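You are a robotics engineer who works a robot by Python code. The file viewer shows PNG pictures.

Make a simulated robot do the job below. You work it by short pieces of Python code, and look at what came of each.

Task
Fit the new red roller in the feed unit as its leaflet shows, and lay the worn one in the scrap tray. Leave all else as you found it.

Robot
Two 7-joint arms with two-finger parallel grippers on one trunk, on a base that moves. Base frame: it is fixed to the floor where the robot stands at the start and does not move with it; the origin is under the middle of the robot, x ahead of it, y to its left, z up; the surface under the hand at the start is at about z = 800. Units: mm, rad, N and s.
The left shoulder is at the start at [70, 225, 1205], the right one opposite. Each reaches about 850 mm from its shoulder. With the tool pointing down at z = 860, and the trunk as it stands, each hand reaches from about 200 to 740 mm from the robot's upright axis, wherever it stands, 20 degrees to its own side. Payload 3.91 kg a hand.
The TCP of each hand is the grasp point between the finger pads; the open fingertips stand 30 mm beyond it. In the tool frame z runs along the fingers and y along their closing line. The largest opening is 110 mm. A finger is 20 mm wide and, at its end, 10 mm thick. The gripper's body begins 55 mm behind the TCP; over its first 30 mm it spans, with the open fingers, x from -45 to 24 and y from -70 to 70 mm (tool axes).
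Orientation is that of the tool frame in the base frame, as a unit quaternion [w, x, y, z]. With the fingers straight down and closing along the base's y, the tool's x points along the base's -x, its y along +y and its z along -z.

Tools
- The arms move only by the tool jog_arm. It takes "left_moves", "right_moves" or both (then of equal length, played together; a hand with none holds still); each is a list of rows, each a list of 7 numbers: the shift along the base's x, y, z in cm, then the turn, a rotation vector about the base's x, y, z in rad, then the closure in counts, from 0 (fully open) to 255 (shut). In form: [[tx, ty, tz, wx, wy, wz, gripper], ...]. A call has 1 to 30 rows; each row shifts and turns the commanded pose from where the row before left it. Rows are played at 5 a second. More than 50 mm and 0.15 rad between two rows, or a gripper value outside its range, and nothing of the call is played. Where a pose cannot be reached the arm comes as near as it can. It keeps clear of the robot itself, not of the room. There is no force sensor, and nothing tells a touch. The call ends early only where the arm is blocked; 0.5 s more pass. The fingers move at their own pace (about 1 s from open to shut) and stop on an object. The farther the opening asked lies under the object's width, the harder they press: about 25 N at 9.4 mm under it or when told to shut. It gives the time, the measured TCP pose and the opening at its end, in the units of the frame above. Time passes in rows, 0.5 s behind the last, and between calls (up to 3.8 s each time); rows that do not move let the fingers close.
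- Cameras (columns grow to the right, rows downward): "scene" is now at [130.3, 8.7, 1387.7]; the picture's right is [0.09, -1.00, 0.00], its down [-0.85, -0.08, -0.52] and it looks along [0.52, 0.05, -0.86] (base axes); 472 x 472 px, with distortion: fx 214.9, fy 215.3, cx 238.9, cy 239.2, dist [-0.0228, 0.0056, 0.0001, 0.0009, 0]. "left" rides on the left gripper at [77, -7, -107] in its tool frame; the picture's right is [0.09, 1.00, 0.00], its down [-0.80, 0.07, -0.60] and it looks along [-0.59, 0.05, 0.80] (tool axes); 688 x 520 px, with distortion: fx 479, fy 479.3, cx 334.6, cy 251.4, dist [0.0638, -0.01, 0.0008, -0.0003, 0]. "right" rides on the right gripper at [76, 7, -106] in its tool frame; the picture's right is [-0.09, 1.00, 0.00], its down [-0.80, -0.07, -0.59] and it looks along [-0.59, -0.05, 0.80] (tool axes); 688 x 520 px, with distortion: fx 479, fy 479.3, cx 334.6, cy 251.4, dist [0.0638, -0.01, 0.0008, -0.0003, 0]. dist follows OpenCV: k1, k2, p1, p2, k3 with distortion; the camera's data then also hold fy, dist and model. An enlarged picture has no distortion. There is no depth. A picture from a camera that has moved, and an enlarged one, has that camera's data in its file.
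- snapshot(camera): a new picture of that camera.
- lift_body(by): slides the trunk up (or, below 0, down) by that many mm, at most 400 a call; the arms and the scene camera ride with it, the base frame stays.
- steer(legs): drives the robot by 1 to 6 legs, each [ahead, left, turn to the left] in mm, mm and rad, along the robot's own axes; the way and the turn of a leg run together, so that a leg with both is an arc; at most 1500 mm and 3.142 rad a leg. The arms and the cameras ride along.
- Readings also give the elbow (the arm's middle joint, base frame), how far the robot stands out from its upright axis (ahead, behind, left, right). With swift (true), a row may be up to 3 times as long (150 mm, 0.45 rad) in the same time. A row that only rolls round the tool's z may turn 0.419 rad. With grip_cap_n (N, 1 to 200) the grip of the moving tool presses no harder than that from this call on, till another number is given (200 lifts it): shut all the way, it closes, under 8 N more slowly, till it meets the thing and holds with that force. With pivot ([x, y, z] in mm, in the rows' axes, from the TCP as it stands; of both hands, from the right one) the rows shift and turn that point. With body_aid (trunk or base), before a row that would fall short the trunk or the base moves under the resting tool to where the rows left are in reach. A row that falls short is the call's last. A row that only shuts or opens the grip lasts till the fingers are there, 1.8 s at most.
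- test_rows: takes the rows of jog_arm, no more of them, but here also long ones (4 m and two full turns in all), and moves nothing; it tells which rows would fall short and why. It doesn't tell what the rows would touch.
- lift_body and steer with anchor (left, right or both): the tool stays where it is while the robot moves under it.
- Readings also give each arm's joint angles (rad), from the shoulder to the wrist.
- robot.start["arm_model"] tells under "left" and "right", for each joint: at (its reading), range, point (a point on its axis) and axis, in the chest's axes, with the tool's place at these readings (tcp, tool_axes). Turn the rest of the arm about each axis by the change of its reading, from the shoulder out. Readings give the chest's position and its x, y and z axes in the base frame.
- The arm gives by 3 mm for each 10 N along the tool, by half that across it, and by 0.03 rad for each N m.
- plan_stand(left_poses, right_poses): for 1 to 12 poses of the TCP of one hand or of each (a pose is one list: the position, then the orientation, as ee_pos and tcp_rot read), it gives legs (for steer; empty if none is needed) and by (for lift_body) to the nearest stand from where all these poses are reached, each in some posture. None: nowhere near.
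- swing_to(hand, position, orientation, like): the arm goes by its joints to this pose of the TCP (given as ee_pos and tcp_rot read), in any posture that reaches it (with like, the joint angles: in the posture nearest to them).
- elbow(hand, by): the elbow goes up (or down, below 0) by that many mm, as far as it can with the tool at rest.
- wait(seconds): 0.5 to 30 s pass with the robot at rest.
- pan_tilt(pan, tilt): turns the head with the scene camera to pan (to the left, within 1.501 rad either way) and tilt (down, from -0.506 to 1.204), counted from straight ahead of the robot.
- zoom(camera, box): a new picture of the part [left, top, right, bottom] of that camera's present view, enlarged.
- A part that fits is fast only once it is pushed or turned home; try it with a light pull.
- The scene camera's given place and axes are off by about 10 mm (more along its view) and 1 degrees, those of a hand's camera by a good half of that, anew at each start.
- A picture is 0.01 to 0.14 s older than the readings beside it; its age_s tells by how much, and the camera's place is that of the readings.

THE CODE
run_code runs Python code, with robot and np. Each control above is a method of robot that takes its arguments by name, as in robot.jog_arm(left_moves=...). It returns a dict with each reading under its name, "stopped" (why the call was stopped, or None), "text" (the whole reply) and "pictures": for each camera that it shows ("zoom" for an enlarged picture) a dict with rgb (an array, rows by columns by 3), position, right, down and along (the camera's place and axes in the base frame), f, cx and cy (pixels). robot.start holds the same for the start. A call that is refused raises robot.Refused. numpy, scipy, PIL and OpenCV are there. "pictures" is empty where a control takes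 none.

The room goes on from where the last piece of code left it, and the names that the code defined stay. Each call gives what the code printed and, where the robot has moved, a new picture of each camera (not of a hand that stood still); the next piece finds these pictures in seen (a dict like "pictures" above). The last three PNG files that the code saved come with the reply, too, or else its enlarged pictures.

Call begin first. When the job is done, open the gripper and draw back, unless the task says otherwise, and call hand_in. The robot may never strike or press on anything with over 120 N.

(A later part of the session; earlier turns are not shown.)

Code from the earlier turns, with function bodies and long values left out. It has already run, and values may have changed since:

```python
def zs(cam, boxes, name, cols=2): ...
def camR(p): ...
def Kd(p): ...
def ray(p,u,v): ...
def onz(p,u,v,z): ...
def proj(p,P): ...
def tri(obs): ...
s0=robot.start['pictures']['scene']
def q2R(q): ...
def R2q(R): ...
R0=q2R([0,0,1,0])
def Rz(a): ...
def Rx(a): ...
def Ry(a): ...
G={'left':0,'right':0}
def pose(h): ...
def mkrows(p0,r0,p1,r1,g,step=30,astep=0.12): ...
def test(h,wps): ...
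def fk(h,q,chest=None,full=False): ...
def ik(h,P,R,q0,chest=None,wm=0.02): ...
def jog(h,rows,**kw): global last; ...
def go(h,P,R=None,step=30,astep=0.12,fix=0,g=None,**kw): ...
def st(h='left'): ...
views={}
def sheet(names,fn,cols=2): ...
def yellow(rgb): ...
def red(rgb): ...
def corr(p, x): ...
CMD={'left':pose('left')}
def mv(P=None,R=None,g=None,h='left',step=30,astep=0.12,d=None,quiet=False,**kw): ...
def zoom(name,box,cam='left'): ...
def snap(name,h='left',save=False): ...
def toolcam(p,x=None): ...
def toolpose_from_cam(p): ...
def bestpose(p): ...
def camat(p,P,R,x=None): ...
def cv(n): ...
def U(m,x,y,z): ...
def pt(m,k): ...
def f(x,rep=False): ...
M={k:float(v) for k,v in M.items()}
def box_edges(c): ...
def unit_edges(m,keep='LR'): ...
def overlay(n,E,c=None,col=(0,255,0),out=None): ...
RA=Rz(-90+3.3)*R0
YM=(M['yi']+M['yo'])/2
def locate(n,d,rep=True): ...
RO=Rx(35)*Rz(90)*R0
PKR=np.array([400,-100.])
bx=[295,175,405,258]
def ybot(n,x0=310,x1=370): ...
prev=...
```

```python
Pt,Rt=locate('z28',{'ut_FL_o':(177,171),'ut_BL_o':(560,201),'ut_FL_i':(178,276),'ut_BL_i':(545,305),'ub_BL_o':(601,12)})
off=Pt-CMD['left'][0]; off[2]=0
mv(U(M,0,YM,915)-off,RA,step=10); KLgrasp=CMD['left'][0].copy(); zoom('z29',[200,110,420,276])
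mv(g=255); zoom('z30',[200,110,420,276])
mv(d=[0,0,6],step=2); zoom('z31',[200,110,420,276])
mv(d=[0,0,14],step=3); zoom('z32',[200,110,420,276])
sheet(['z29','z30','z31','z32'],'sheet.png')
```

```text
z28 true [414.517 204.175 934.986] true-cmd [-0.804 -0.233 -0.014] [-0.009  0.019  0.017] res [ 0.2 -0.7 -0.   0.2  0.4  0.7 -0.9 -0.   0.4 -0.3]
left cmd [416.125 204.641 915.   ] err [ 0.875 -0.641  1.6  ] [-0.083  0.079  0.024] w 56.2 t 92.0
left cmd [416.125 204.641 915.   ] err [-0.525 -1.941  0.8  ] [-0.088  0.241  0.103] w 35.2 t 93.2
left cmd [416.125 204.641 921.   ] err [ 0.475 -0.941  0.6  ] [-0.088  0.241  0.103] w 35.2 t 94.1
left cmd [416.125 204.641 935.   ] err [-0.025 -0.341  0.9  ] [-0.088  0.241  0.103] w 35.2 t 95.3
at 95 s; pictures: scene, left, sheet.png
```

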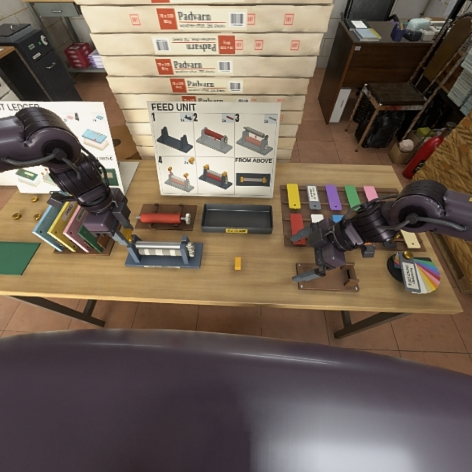

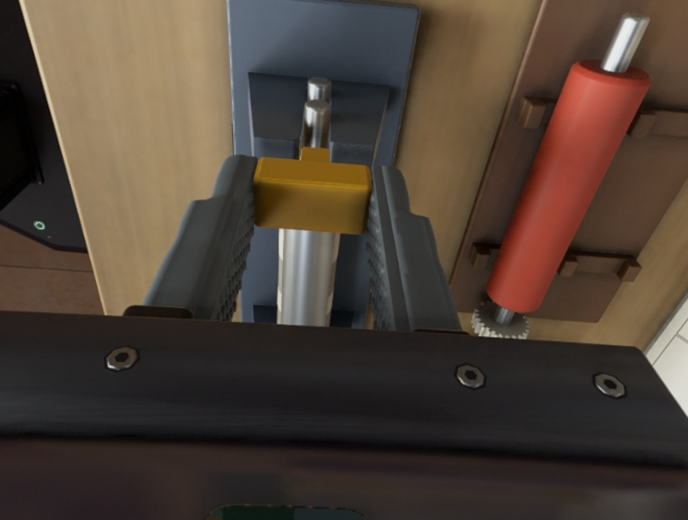

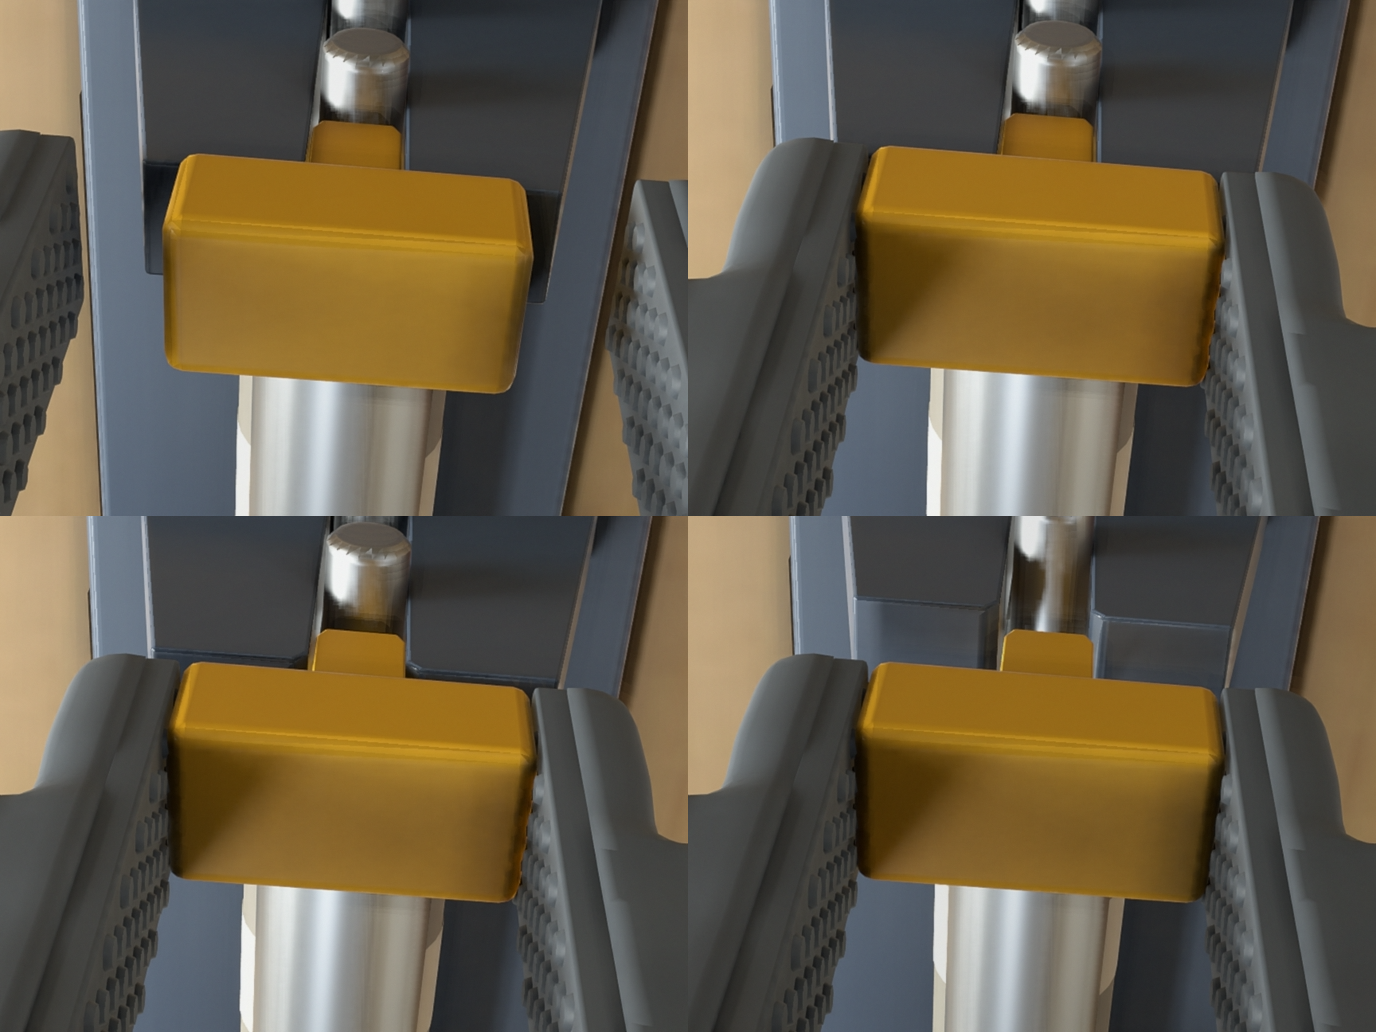

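```python
PKL=np.array([442,-45.])
mv(d=[0,0,30],step=15); mv([*PKL,965],RA); mv([*PKL,860],RA)
c=proj(views['r1'],[*PKL,815])[0]; bx2=[int(c[0])-55,int(c[1])-45,int(c[0])+55,int(c[1])+38]
mv([*PKL,848],RA,step=5); zoom('a',bx2,'right')
mv([*PKL,846.5],RA); zoom('b',bx2,'right')
mv([*PKL,845.3],RA); zoom('c',bx2,'right'); zoom('z33',[200,110,420,276])
sheet(['a','b','c','z33'],'sheet.png')
```

```text
left cmd [416.125 204.641 965.   ] err [ 2.275  0.759 -1.5  ] [-0.088  0.241  0.103] w 35.2 t 96.2
left cmd [442. -45. 965.] err [ 2.  -2.8  0.5] [-0.009  0.324  0.103] w 35.2 t 99.0
left cmd [442. -45. 860.] err [-2.1 -1.9 -0.6] [-0.088  0.241  0.103] w 35.2 t 100.4
left cmd [442. -45. 848.] err [ 0.5 -0.1  0.7] [-0.009  0.324  0.103] w 35.2 t 101.3
left cmd [442.  -45.  846.5] err [ 0.  -0.3 -1.1] [-0.009  0.324  0.103] w 35.2 t 101.8
left cmd [442.  -45.  845.3] err [-0.2 -0.3 -0.3] [-0.088  0.241  0.103] w 35.2 t 102.3
at 102 s; pictures: scene, left, sheet.png
```

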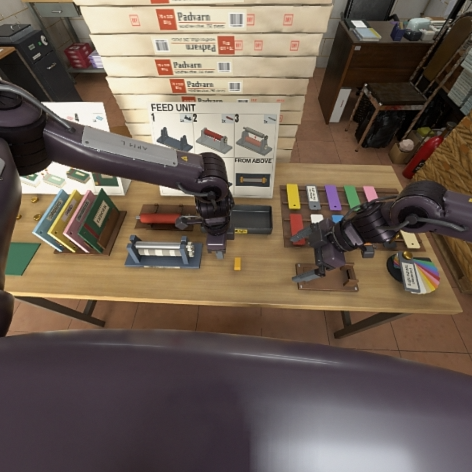

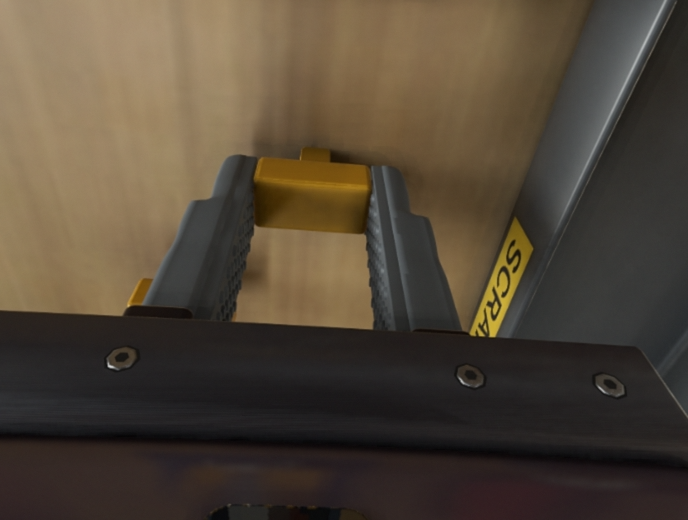

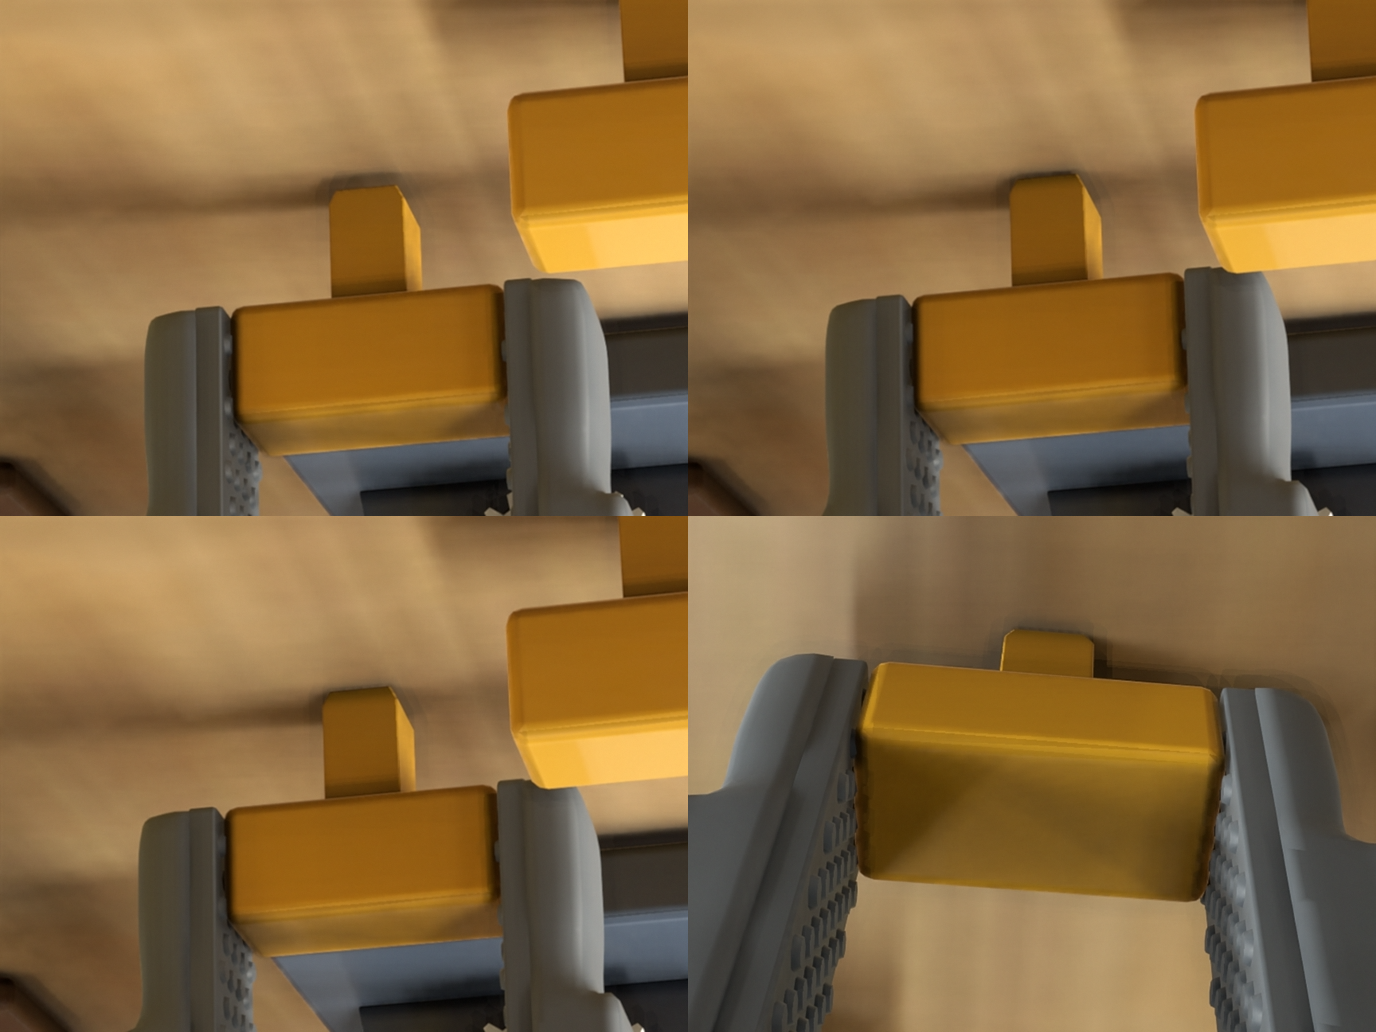

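```python
jog('left',[[0,0,0,0,0,0,g] for g in (185,175,165,150,135,125)]); G['left']=125
last=robot.wait(seconds=0.8)
zoom('a',bx2,'right'); zoom('z34',[200,110,420,276])
mv([*PKL,900],RA,step=12); mv([*PKL,990],RA,g=0)
mv([570,30,990],RA); snap('v35')
mv([575,150,940],RA); snap('v36'); zoom('z36',[170,60,470,286])
mv([570,235,960],RA); snap('v37'); zoom('z37',[170,30,470,256])
sheet(['a','v35','v36','z36','v37','z37'],'sheet.png')
```

```text
left cmd [442. -45. 900.] err [ 1.8 -0.5 -1.6] [0.319 0.171 0.103] w 56.0 t 106.0
left cmd [442. -45. 990.] err [1.7 0.5 0.7] [0.319 0.171 0.103] w 109.7 t 107.2
left cmd [570.  30. 990.] err [0.6 1.  1.4] [0.319 0.171 0.024] w 109.7 t 108.8
left cmd [575. 150. 940.] err [4.3 0.1 1.4] [0.241 0.088 0.024] w 109.7 t 110.3
left cmd [570. 235. 960.] err [ 3.   0.8 -0.9] [0.319 0.171 0.103] w 109.7 t 112.0
at 112 s; pictures: scene, left, sheet.png
```

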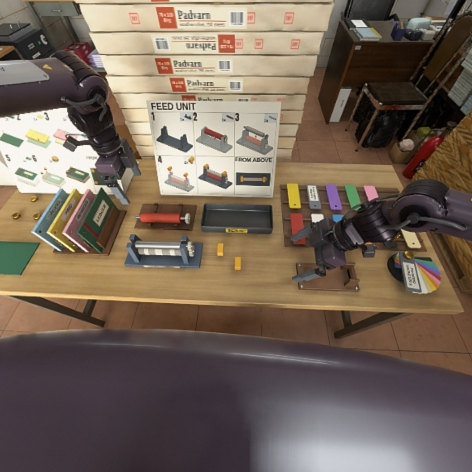

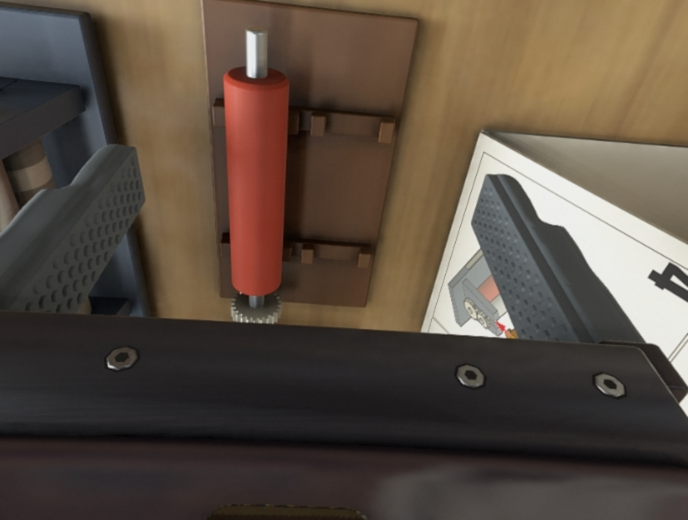

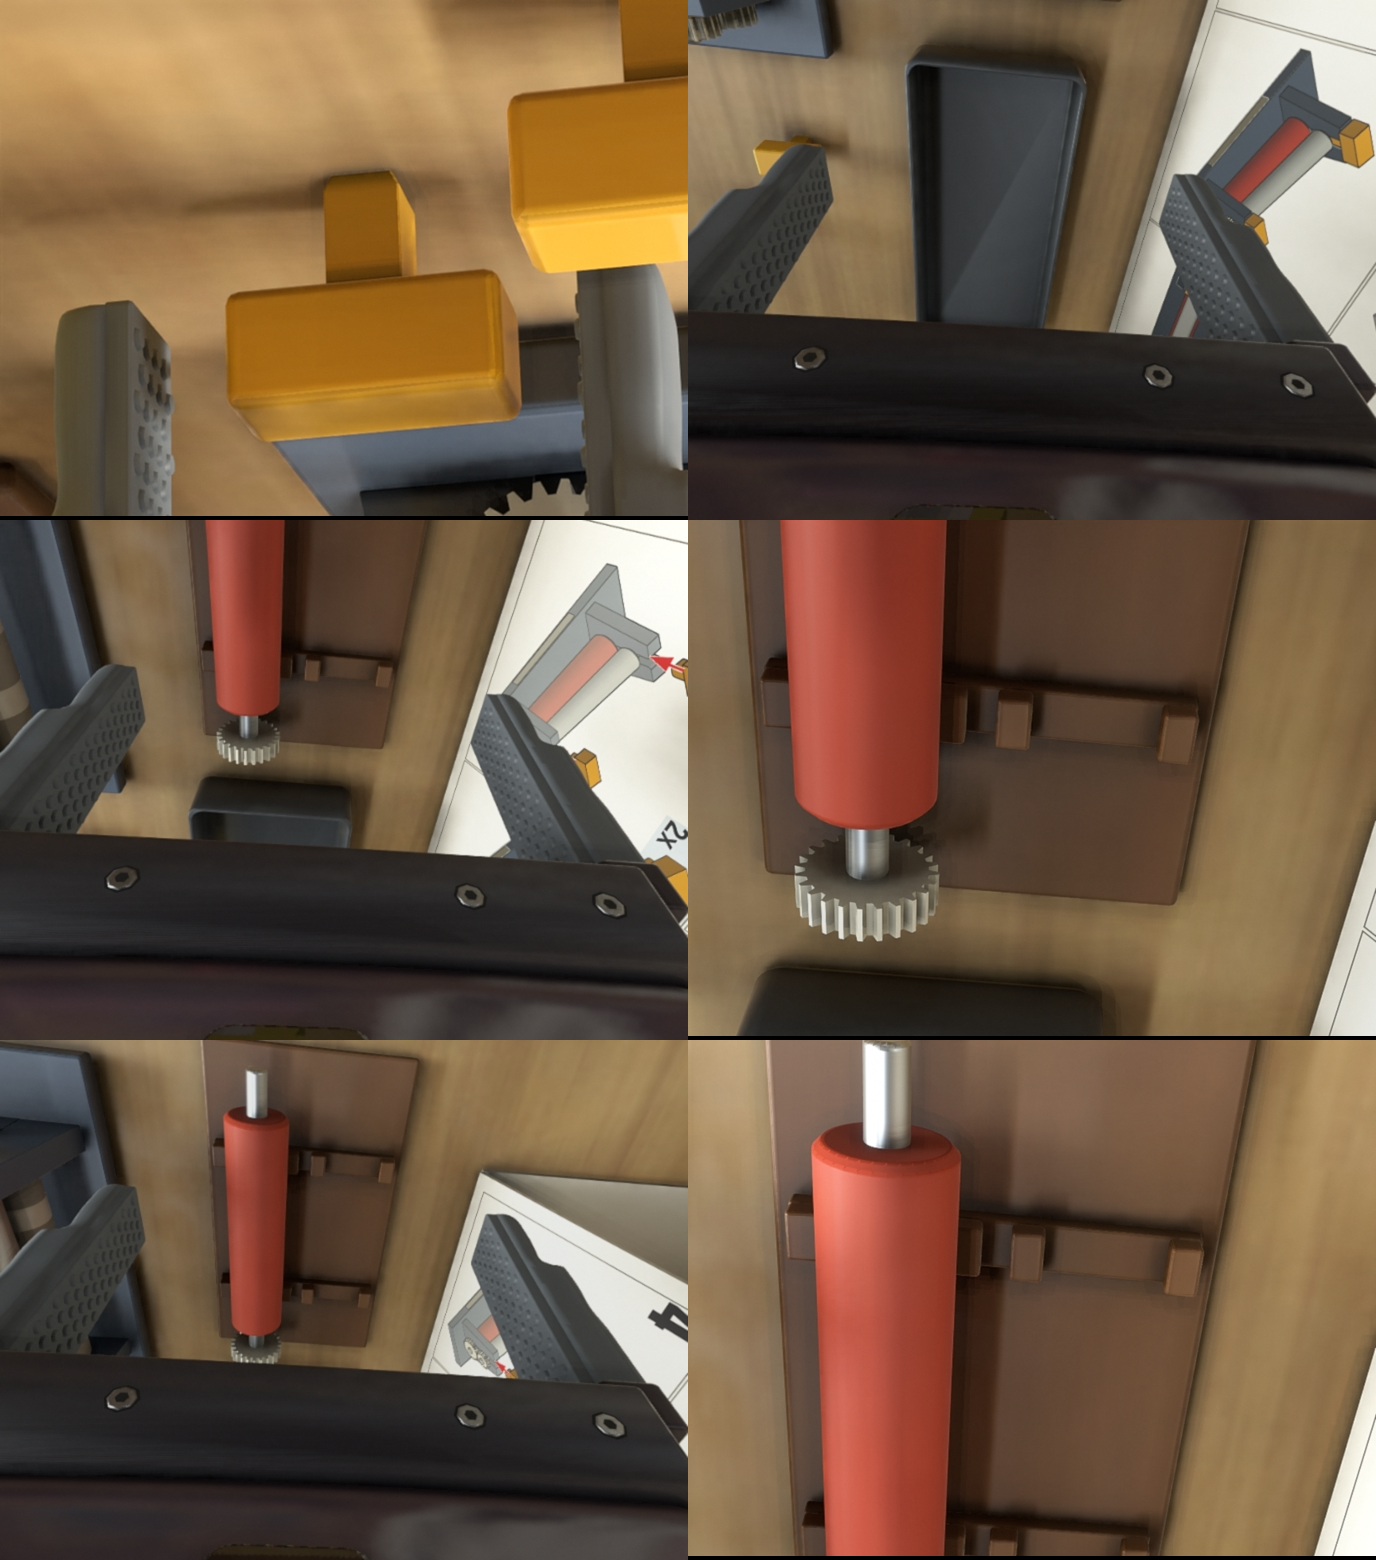

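```python
def T(*a): return tri([(cv(n),u,v) for n,u,v in a])
print('R front',T(('z36',326,206),('v37',307,257),('v13',301,204),('v12',297,222),('v1',551,77)))
print('R back',T(('z36',489,218),('v37',364,262),('v13',233,198),('v12',241,217),('v1',611,79)))
print('L front',T(('z37',339,218),('v15',566,161),('v2',499,97),('v7',115,62)))
print('L back',T(('z37',496,232),('v15',626,166),('v2',552,99),('v7',53,46)))
print('cBR',T(('z36',487,384),('v37',366,305),('v13',218,91),('v12',229,132)))
print('cFR',T(('z36',77,352),('v13',426,109),('v12',399,147),('v1',438,144)))
print('red plain end',T(('v15',550,88),('v2',469,26),('v3',513,155),('v37',257,32)))
print('red face plain',T(('z37',198,100),('v15',538,122)))
print('tray L front rim',T(('v35',221,69),('v12',427,108),('v13',472,51)),'back',T(('v35',394,82),('v12',246,94),('v13',237,30)))
for z in (825,830):
    print(z,[onz(cv('v35'),u,v,z) for u,v in ((219,66),(397,80),(231,318),(355,326))])
sc=seen['scene']; print([onz(sc,u,v,828) for u,v in((204,204),(271,206),(202,226),(272,229))])
for n in ('z36','z37'):
    for z in (813,815): print(n,z,onz(cv(n),*({'z36':(410,178),'z37':(418,195)}[n]),z),onz(cv(n),*({'z36':(405,214),'z37':(414,236)}[n]),z))
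```

```text
R front (array([577.24 , 121.248, 817.37 ]), [1.28, 0.28, 0.97, 0.51, 1.63])
R back (array([614.927, 122.916, 817.471]), [0.73, 0.41, 0.87, 0.59, 1.16])
L front (array([602.297, 173.693, 731.705]), [27.08, 18.98, 10.78, 18.96])
L back (array([652.14 , 174.552, 727.267]), [25.28, 20.65, 9.77, 17.12])
cBR (array([626.274,  69.834, 803.535]), [1.46, 1.33, 0.54, 0.43])
cFR (array([518.367,  64.031, 803.192]), [1.58, 1.05, 0.33, 1.24])
red plain end (array([538.829, 256.368, 827.121]), [0.32, 0.93, 0.87, 0.72])
red face plain (array([540.021, 237.287, 828.331]), [0.07, 0.07])
tray L front rim (array([516.718,  25.498, 838.402]), [1.06, 0.5, 0.92]) back (array([611.066,  32.003, 837.168]), [1.79, 0.76, 1.04])
825 [array([514.247,  22.819, 825.   ]), array([612.691,  29.713, 825.   ]), array([ 523.268, -170.973,  825.   ]), array([ 622.263, -165.99 ,  825.   ])]
830 [array([515.189,  24.394, 830.   ]), array([611.837,  31.161, 830.   ]), array([ 524.046, -165.863,  830.   ]), array([ 621.235, -160.971,  830.   ])]
[array([613.785,  41.394, 828.   ]), array([ 625.501, -192.819,  828.   ]), array([520.744,  31.703, 828.   ]), array([ 529.264, -197.179,  828.   ])]
z36 813 [595.494 127.369 813.   ] [595.777 118.41  813.   ]
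z36 815 [595.304 128.228 815.   ] [595.584 119.345 815.   ]
z37 813 [591.239 217.727 813.   ] [591.988 207.402 813.   ]
z37 815 [591.05  218.482 815.   ] [591.794 208.238 815.   ]
at 112 s; pictures: none, as the robot has not moved
```

```python
print('L front',T(('z37',339,218),('v15',566,161),('v2',499,97)))
print('L back',T(('z37',496,232),('v15',626,166),('v2',552,99)))
mv([500,170,990],RA,g=150); mv(U(M,0,-3,960),RA)
mv([402,-230,960],RO,h='right'); 
mv(U(M,0,-3,920),RA,step=15); snap('v38')
mv(U(M,0,-3,881),RA,step=10); snap('v39')
def cyl_edges(c,a,b,r):
    # silhouette lines of a cylinder from a to b as seen by camera c
    a=np.array(a,float);b=np.array(b,float);ax=(b-a)/np.linalg.norm(b-a); w=np.array(c['position'])-a; w-=ax*(w@ax); D=np.linalg.norm(w); w/=D; n=np.cross(ax,w)
    k=r/D; return [(a+r*(k*w+s*np.sqrt(1-k*k)*n),b+r*(k*w+s*np.sqrt(1-k*k)*n)) for s in(-1,1)]
zoom('z39',[190,0,430,182]); zoom('z39b',[190,150,430,332])
for n in('z39','z39b'):
    c=camat(views[n],*CMD['left'])
    overlay(n,unit_edges(M,'')+cyl_edges(c,U(M,0,-66,M['z2']),U(M,0,66,M['z2']),12.5)+cyl_edges(c,U(M,0,-66,M['z1']),U(M,0,66,M['z1']),15),c)
sheet(['z39','z39o','z39b','z39bo'],'sheet.png')
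```

```text
L front (array([573.107, 211.494, 817.199]), [0.42, 0.08, 0.49])
L back (array([610.32 , 213.29 , 817.536]), [0.47, 0.7, 1.13])
left cmd [500. 170. 990.] err [ 0.  -1.6  0.3] [ 0.407 -0.069  0.024] w 45.6 t 113.4
left cmd [419.792 126.824 960.   ] err [ 1.008 -0.624  1.4  ] [ 0.407 -0.069  0.024] w 45.6 t 114.8
right cmd [ 402. -230.  960.] err [ 1.2 -0.6  0. ] [-0.026 -0.102  0.053] w 110.0 t 116.5
left cmd [419.792 126.824 920.   ] err [ 1.508  0.276 -0.5  ] [0.403 0.093 0.024] w 45.6 t 117.5
left cmd [419.792 126.824 881.   ] err [ 0.208 -0.024  0.2  ] [ 0.407 -0.069 -0.059] w 45.6 t 118.8
at 119 s; pictures: scene, right, left, sheet.png
```

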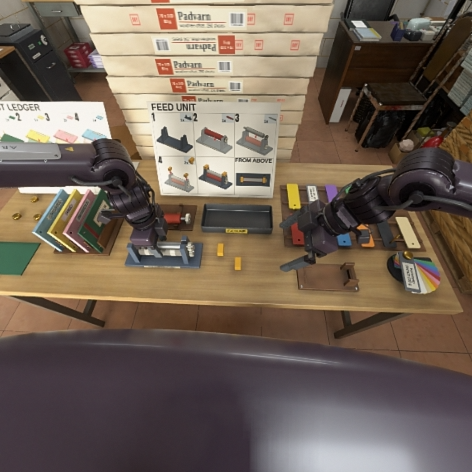

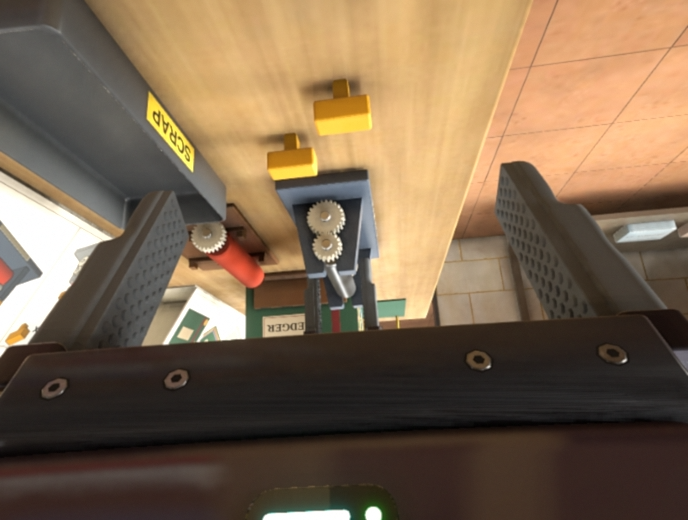

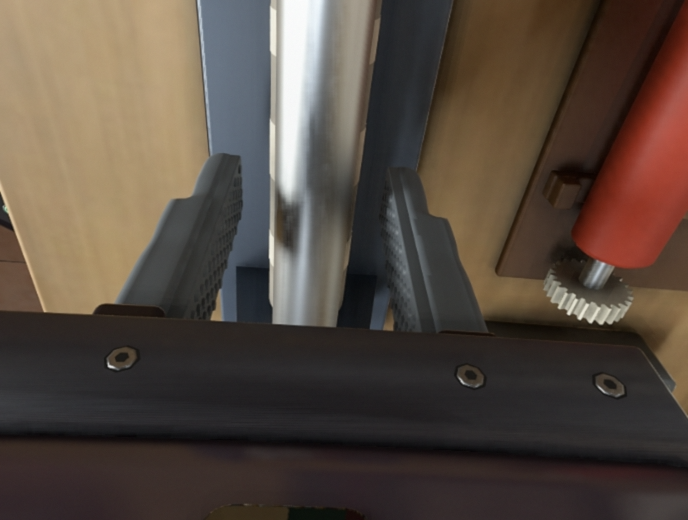

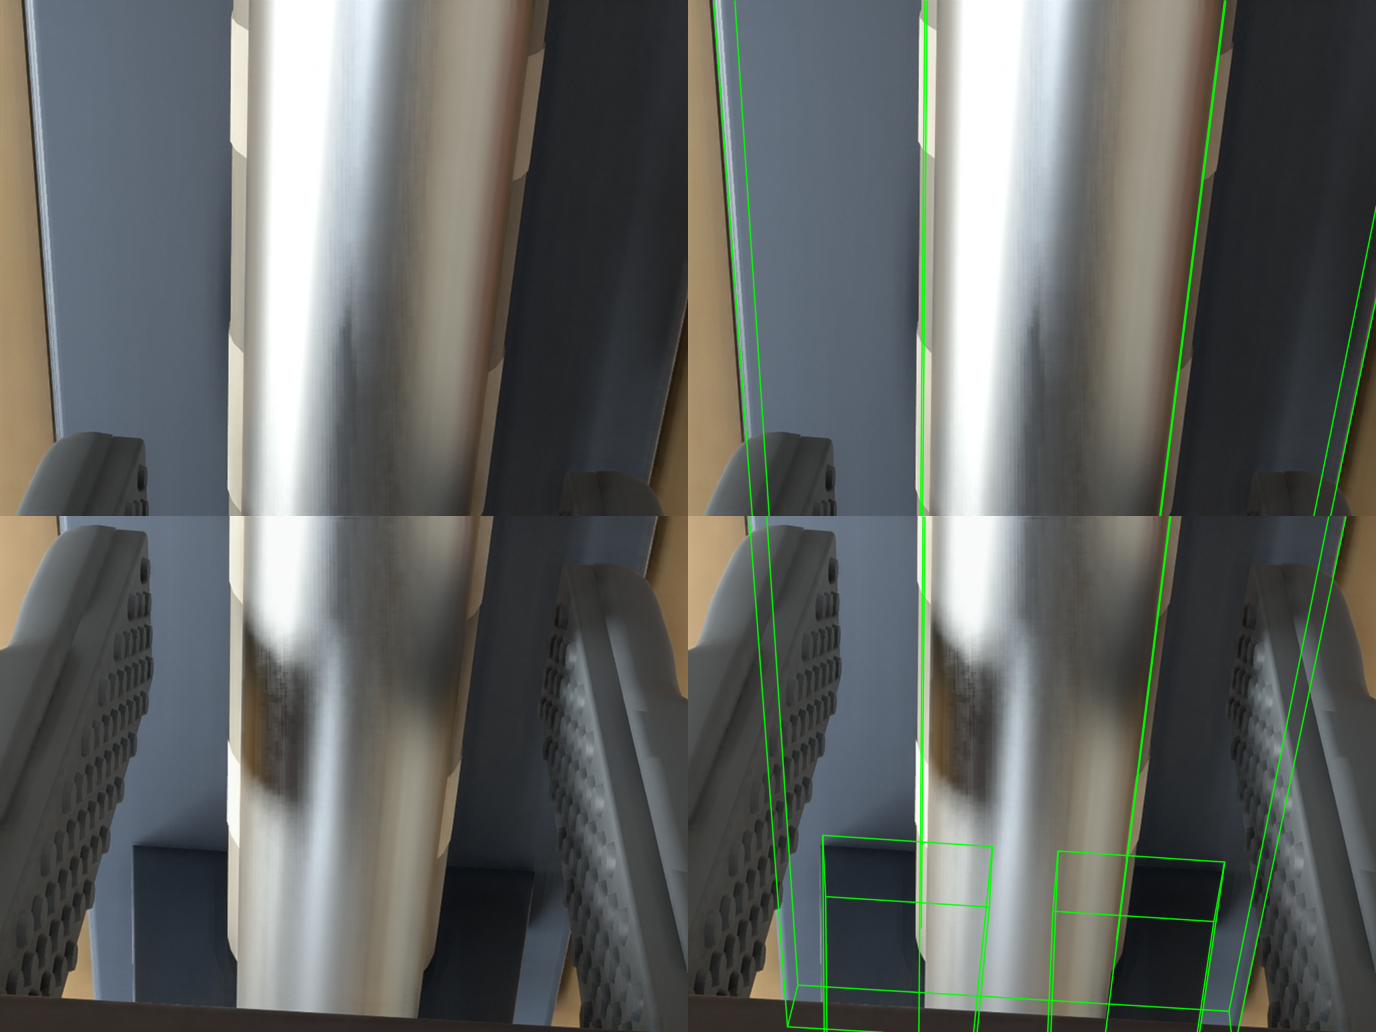

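```python
SB=[163,222,208,267]; RBX=[280,190,390,310]
def ref(tag):
    zoom('s'+tag,SB,'scene'); zoom('r'+tag,RBX,'right'); zoom('l'+tag,[190,150,430,332])
STgrasp=CMD['left'][0].copy()
ref('S_pre')
mv(g=255); ref('S0')
mv(d=[0,0,6],step=2); ref('S6')
sheet(['sS0','sS6','rS0','rS6'],'sheet.png')
```

```text
left cmd [419.792 126.824 881.   ] err [ 0.308 -0.024  0.5  ] [ 0.     0.    -0.059] w 23.3 t 119.9
left cmd [419.792 126.824 887.   ] err [ 0.508 -0.124  0.5  ] [ 0.     0.    -0.059] w 23.3 t 121.0
at 121 s; pictures: scene, left, sheet.png
```

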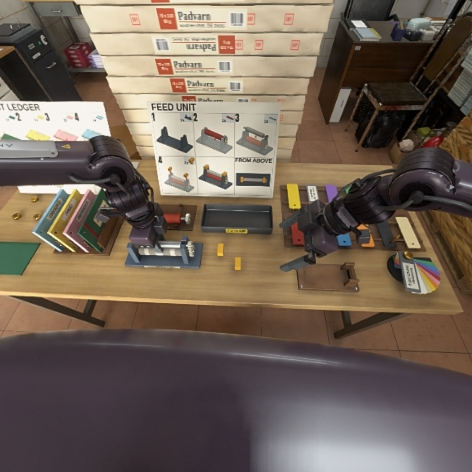

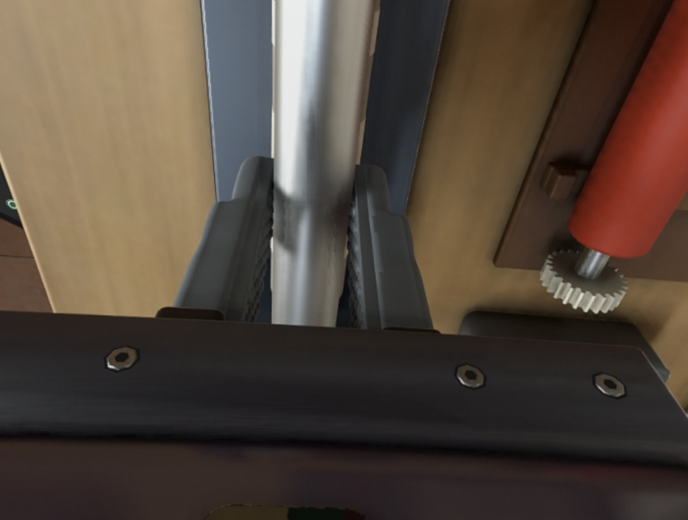

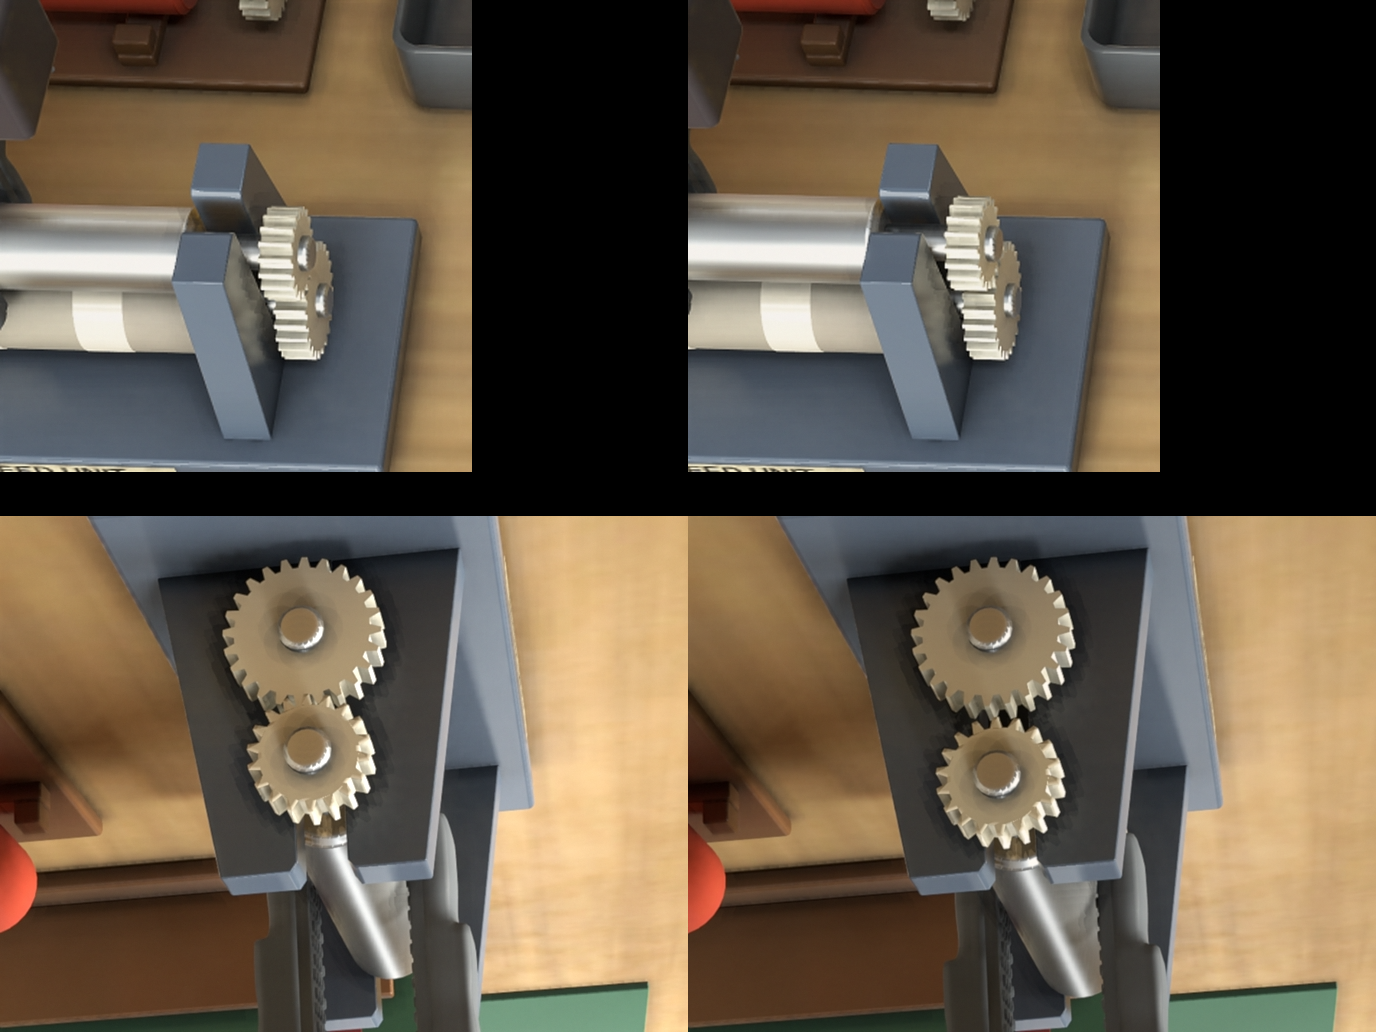

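```python
RBX=[280,200,410,320]
mv(d=[0,0,14],step=4); ref('S20')
mv(d=[0,0,9],step=4); ref('S29')
mv(d=[0,0,9],step=4); ref('S38')
sheet(['sS20','sS29','sS38','rS20','rS29','rS38'],'sheet.png',3)
```

```text
left cmd [419.792 126.824 901.   ] err [0.808 0.976 0.9  ] [-0.005  0.162 -0.059] w 23.3 t 122.2
left cmd [419.792 126.824 910.   ] err [ 0.508 -0.724  0.   ] [ 0.     0.    -0.059] w 23.3 t 123.3
left cmd [419.792 126.824 919.   ] err [ 1.208  0.576 -0.3  ] [0.    0.    0.103] w 23.3 t 124.2
at 124 s; pictures: scene, left
```

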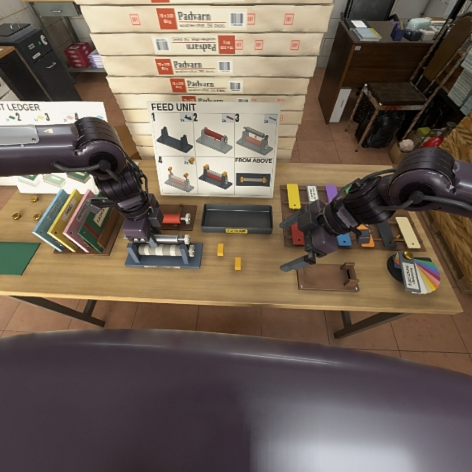

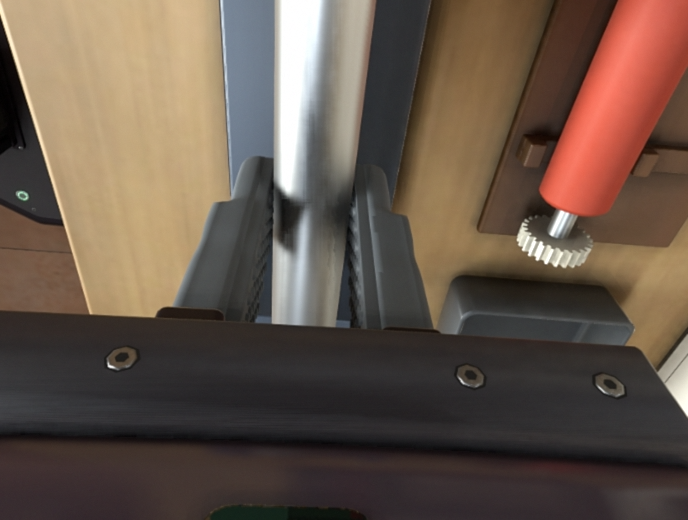

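```python
sheet(['sS20','rS20','sS29','rS29','sS38','rS38'],'sheet2.png',2)
```

```text
at 124 s; pictures: sheet2.png
```

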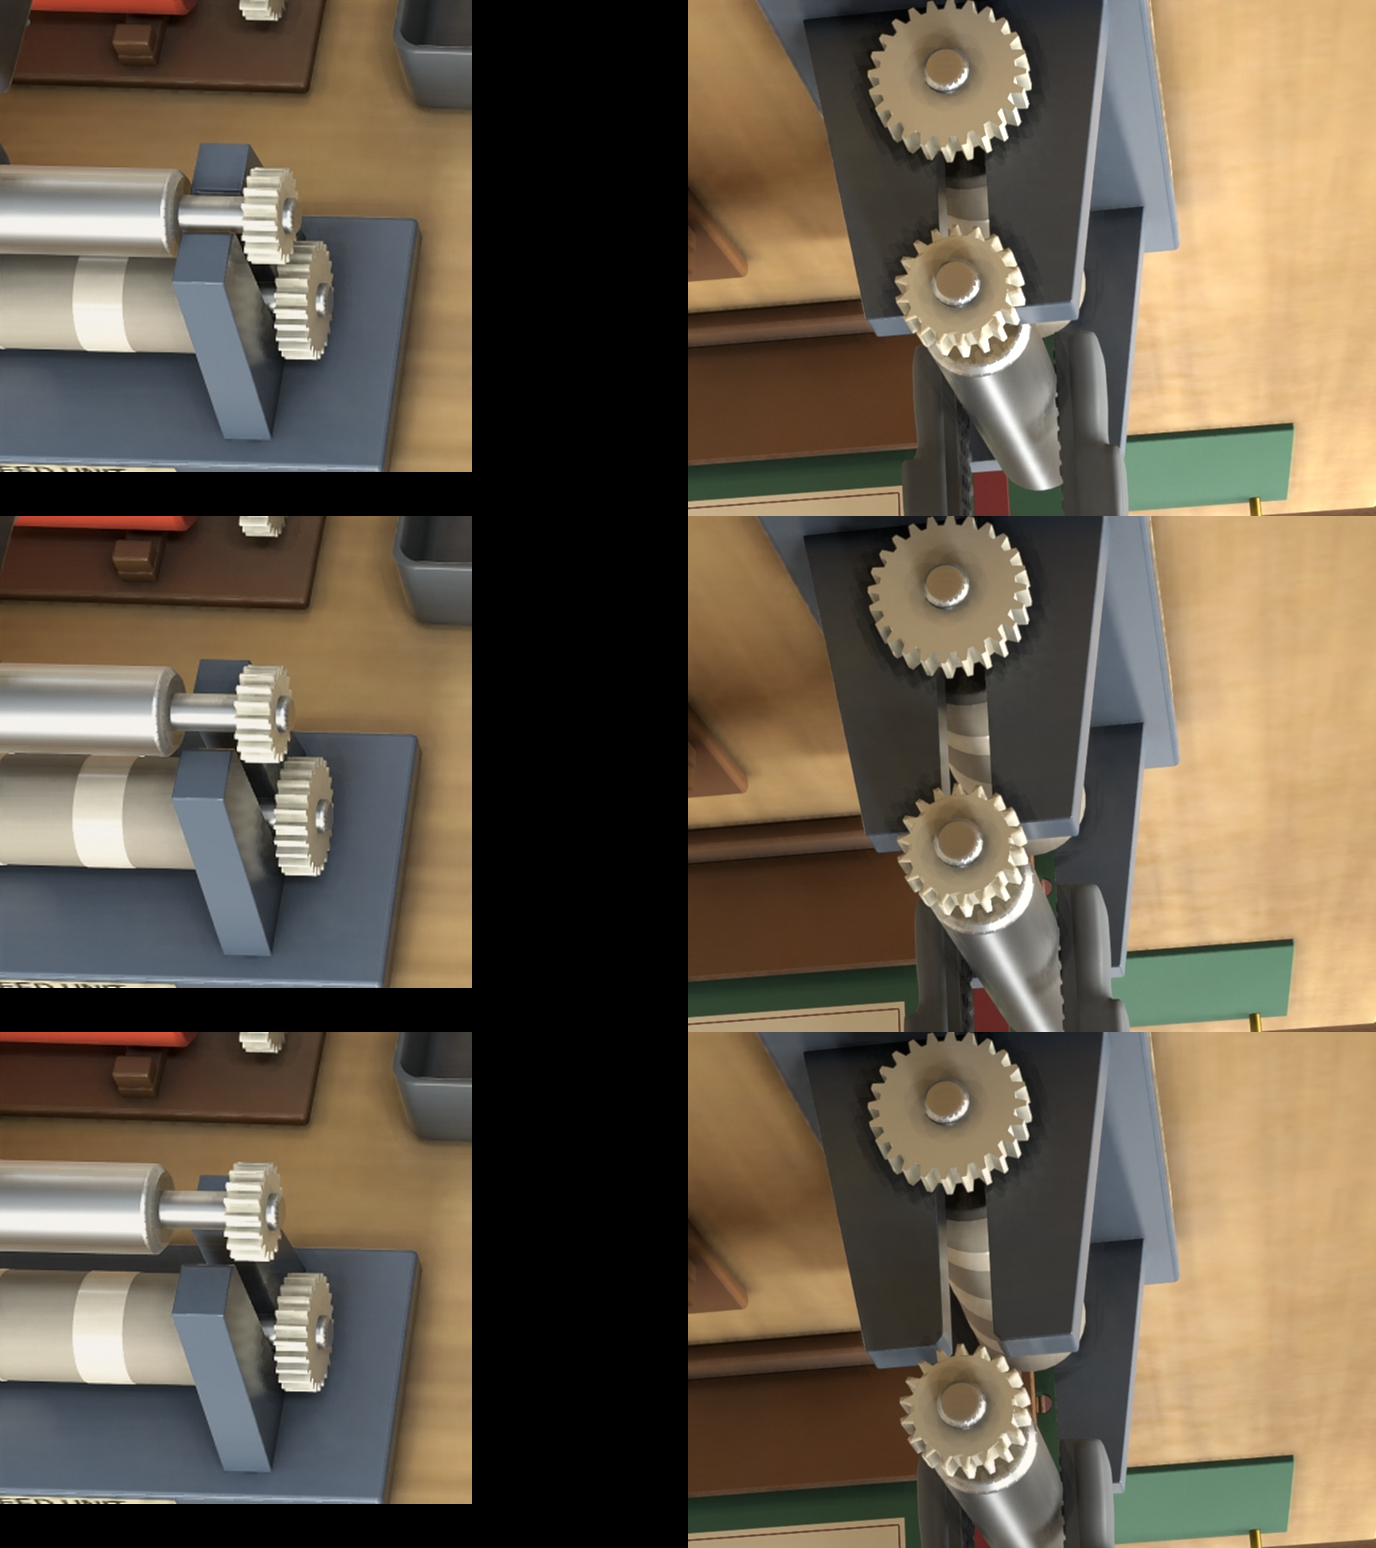

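```python
print('leaflet top-left',tri([(s0,191,95),(seen['scene'],151,101.5),(views['v1'],0,0)][:2]))
RC=Rz(-90+3.0)*R0
BED=np.array([593.9,167.2])+Rz(3).apply([0,-3,0])[:2]
mv(d=[0,0,25],step=12)
mv([*BED,944],RC,step=20)
mv([*BED,875],RC,step=15); snap('v40')
zoom('z40',[190,0,430,182]); zoom('z40b',[190,150,430,332])
c=proj(seen['scene'],[593,140,830])[0]; print(c)
zoom('s40',[125,180,205,260],'scene'); snap('r40','right'); zoom('r40z',[130,200,270,305],'right')
sheet(['z40','z40b','s40','r40z'],'sheet.png')
```

```text
leaflet top-left (array([ 822.799,  216.573, 1061.502]), [0.1, 0.1])
left cmd [419.792 126.824 944.   ] err [-0.392  0.476 -0.3  ] [0.    0.    0.103] w 23.3 t 125.2
left cmd [594.057 164.204 944.   ] err [ 3.243 -0.604  0.1  ] [-0.004  0.162  0.241] w 23.3 t 127.4
left cmd [594.057 164.204 875.   ] err [ 0.943  1.296 -0.5  ] [0.    0.    0.241] w 23.3 t 128.7
[175.143 206.681]
at 129 s; pictures: scene, left, sheet.png
```

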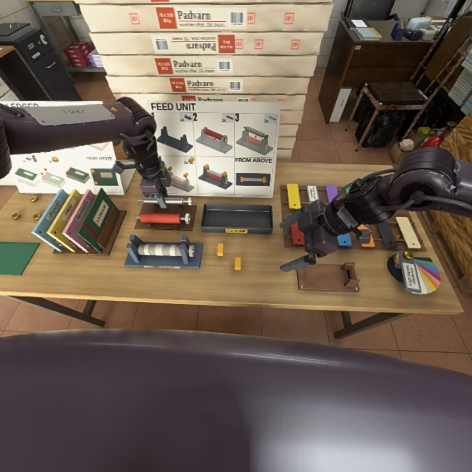

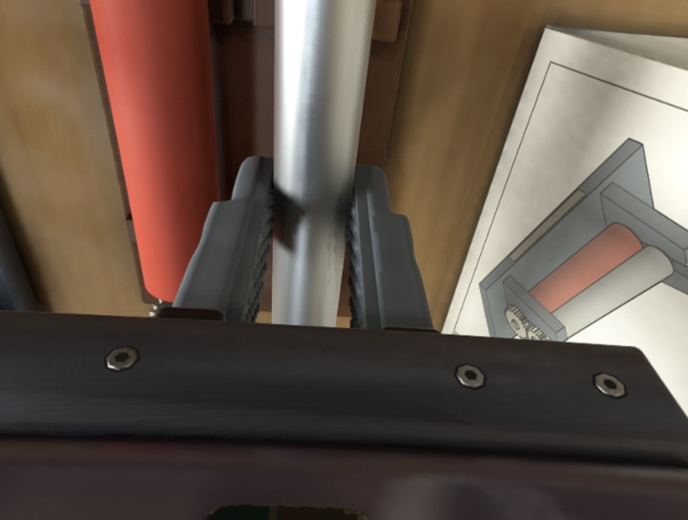

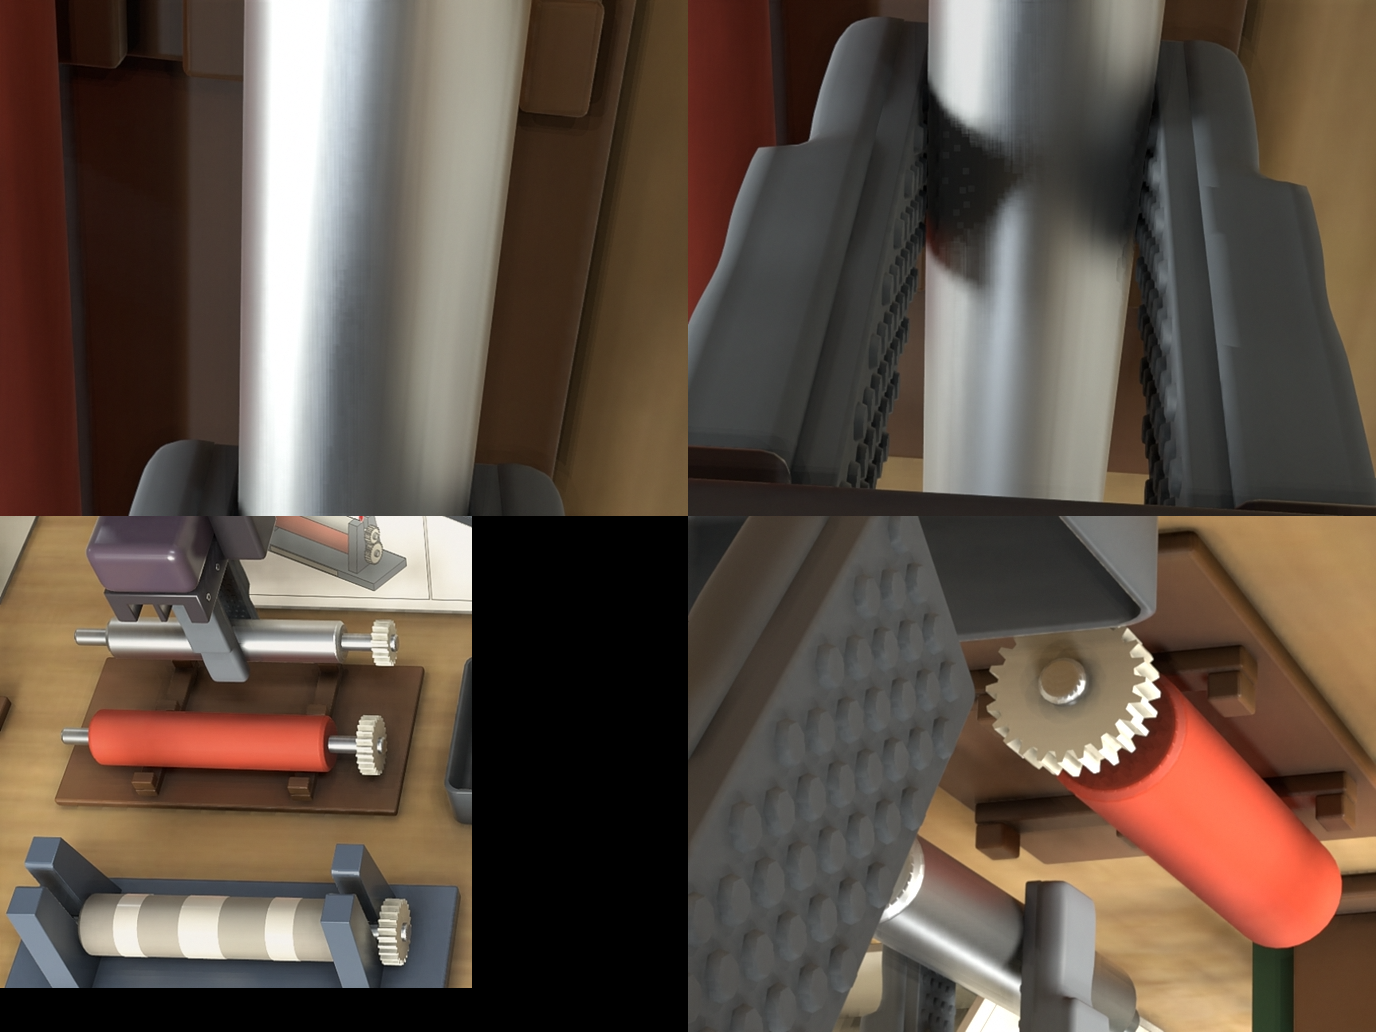

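```python
mv(g=255,h='right')
bx3=[125,205,235,288]
mv([*BED,849],RC,step=8); zoom('a',bx3,'right')
mv([*BED,846],RC); zoom('b',bx3,'right')
mv([*BED,844],RC); zoom('c',bx3,'right')
mv([*BED,842.5],RC); zoom('d',bx3,'right')
sheet(list('abcd'),'sheet.png')
```

```text
right cmd [ 402. -230.  960.] err [ 0.6 -1.1 -2.1] [-0.026  0.256 -0.004] w 0.0 t 130.8
left cmd [594.057 164.204 849.   ] err [2.043 0.696 0.5  ] [0.    0.    0.241] w 23.3 t 132.0
left cmd [594.057 164.204 846.   ] err [1.543 1.196 0.3  ] [0.    0.    0.241] w 23.3 t 132.6
left cmd [594.057 164.204 844.   ] err [1.643 0.196 1.4  ] [-0.004  0.162  0.241] w 23.3 t 133.0
left cmd [594.057 164.204 842.5  ] err [ 1.343  0.796 -0.4  ] [-0.004  0.162  0.241] w 23.3 t 133.5
at 134 s; pictures: scene, right, left, sheet.png
```

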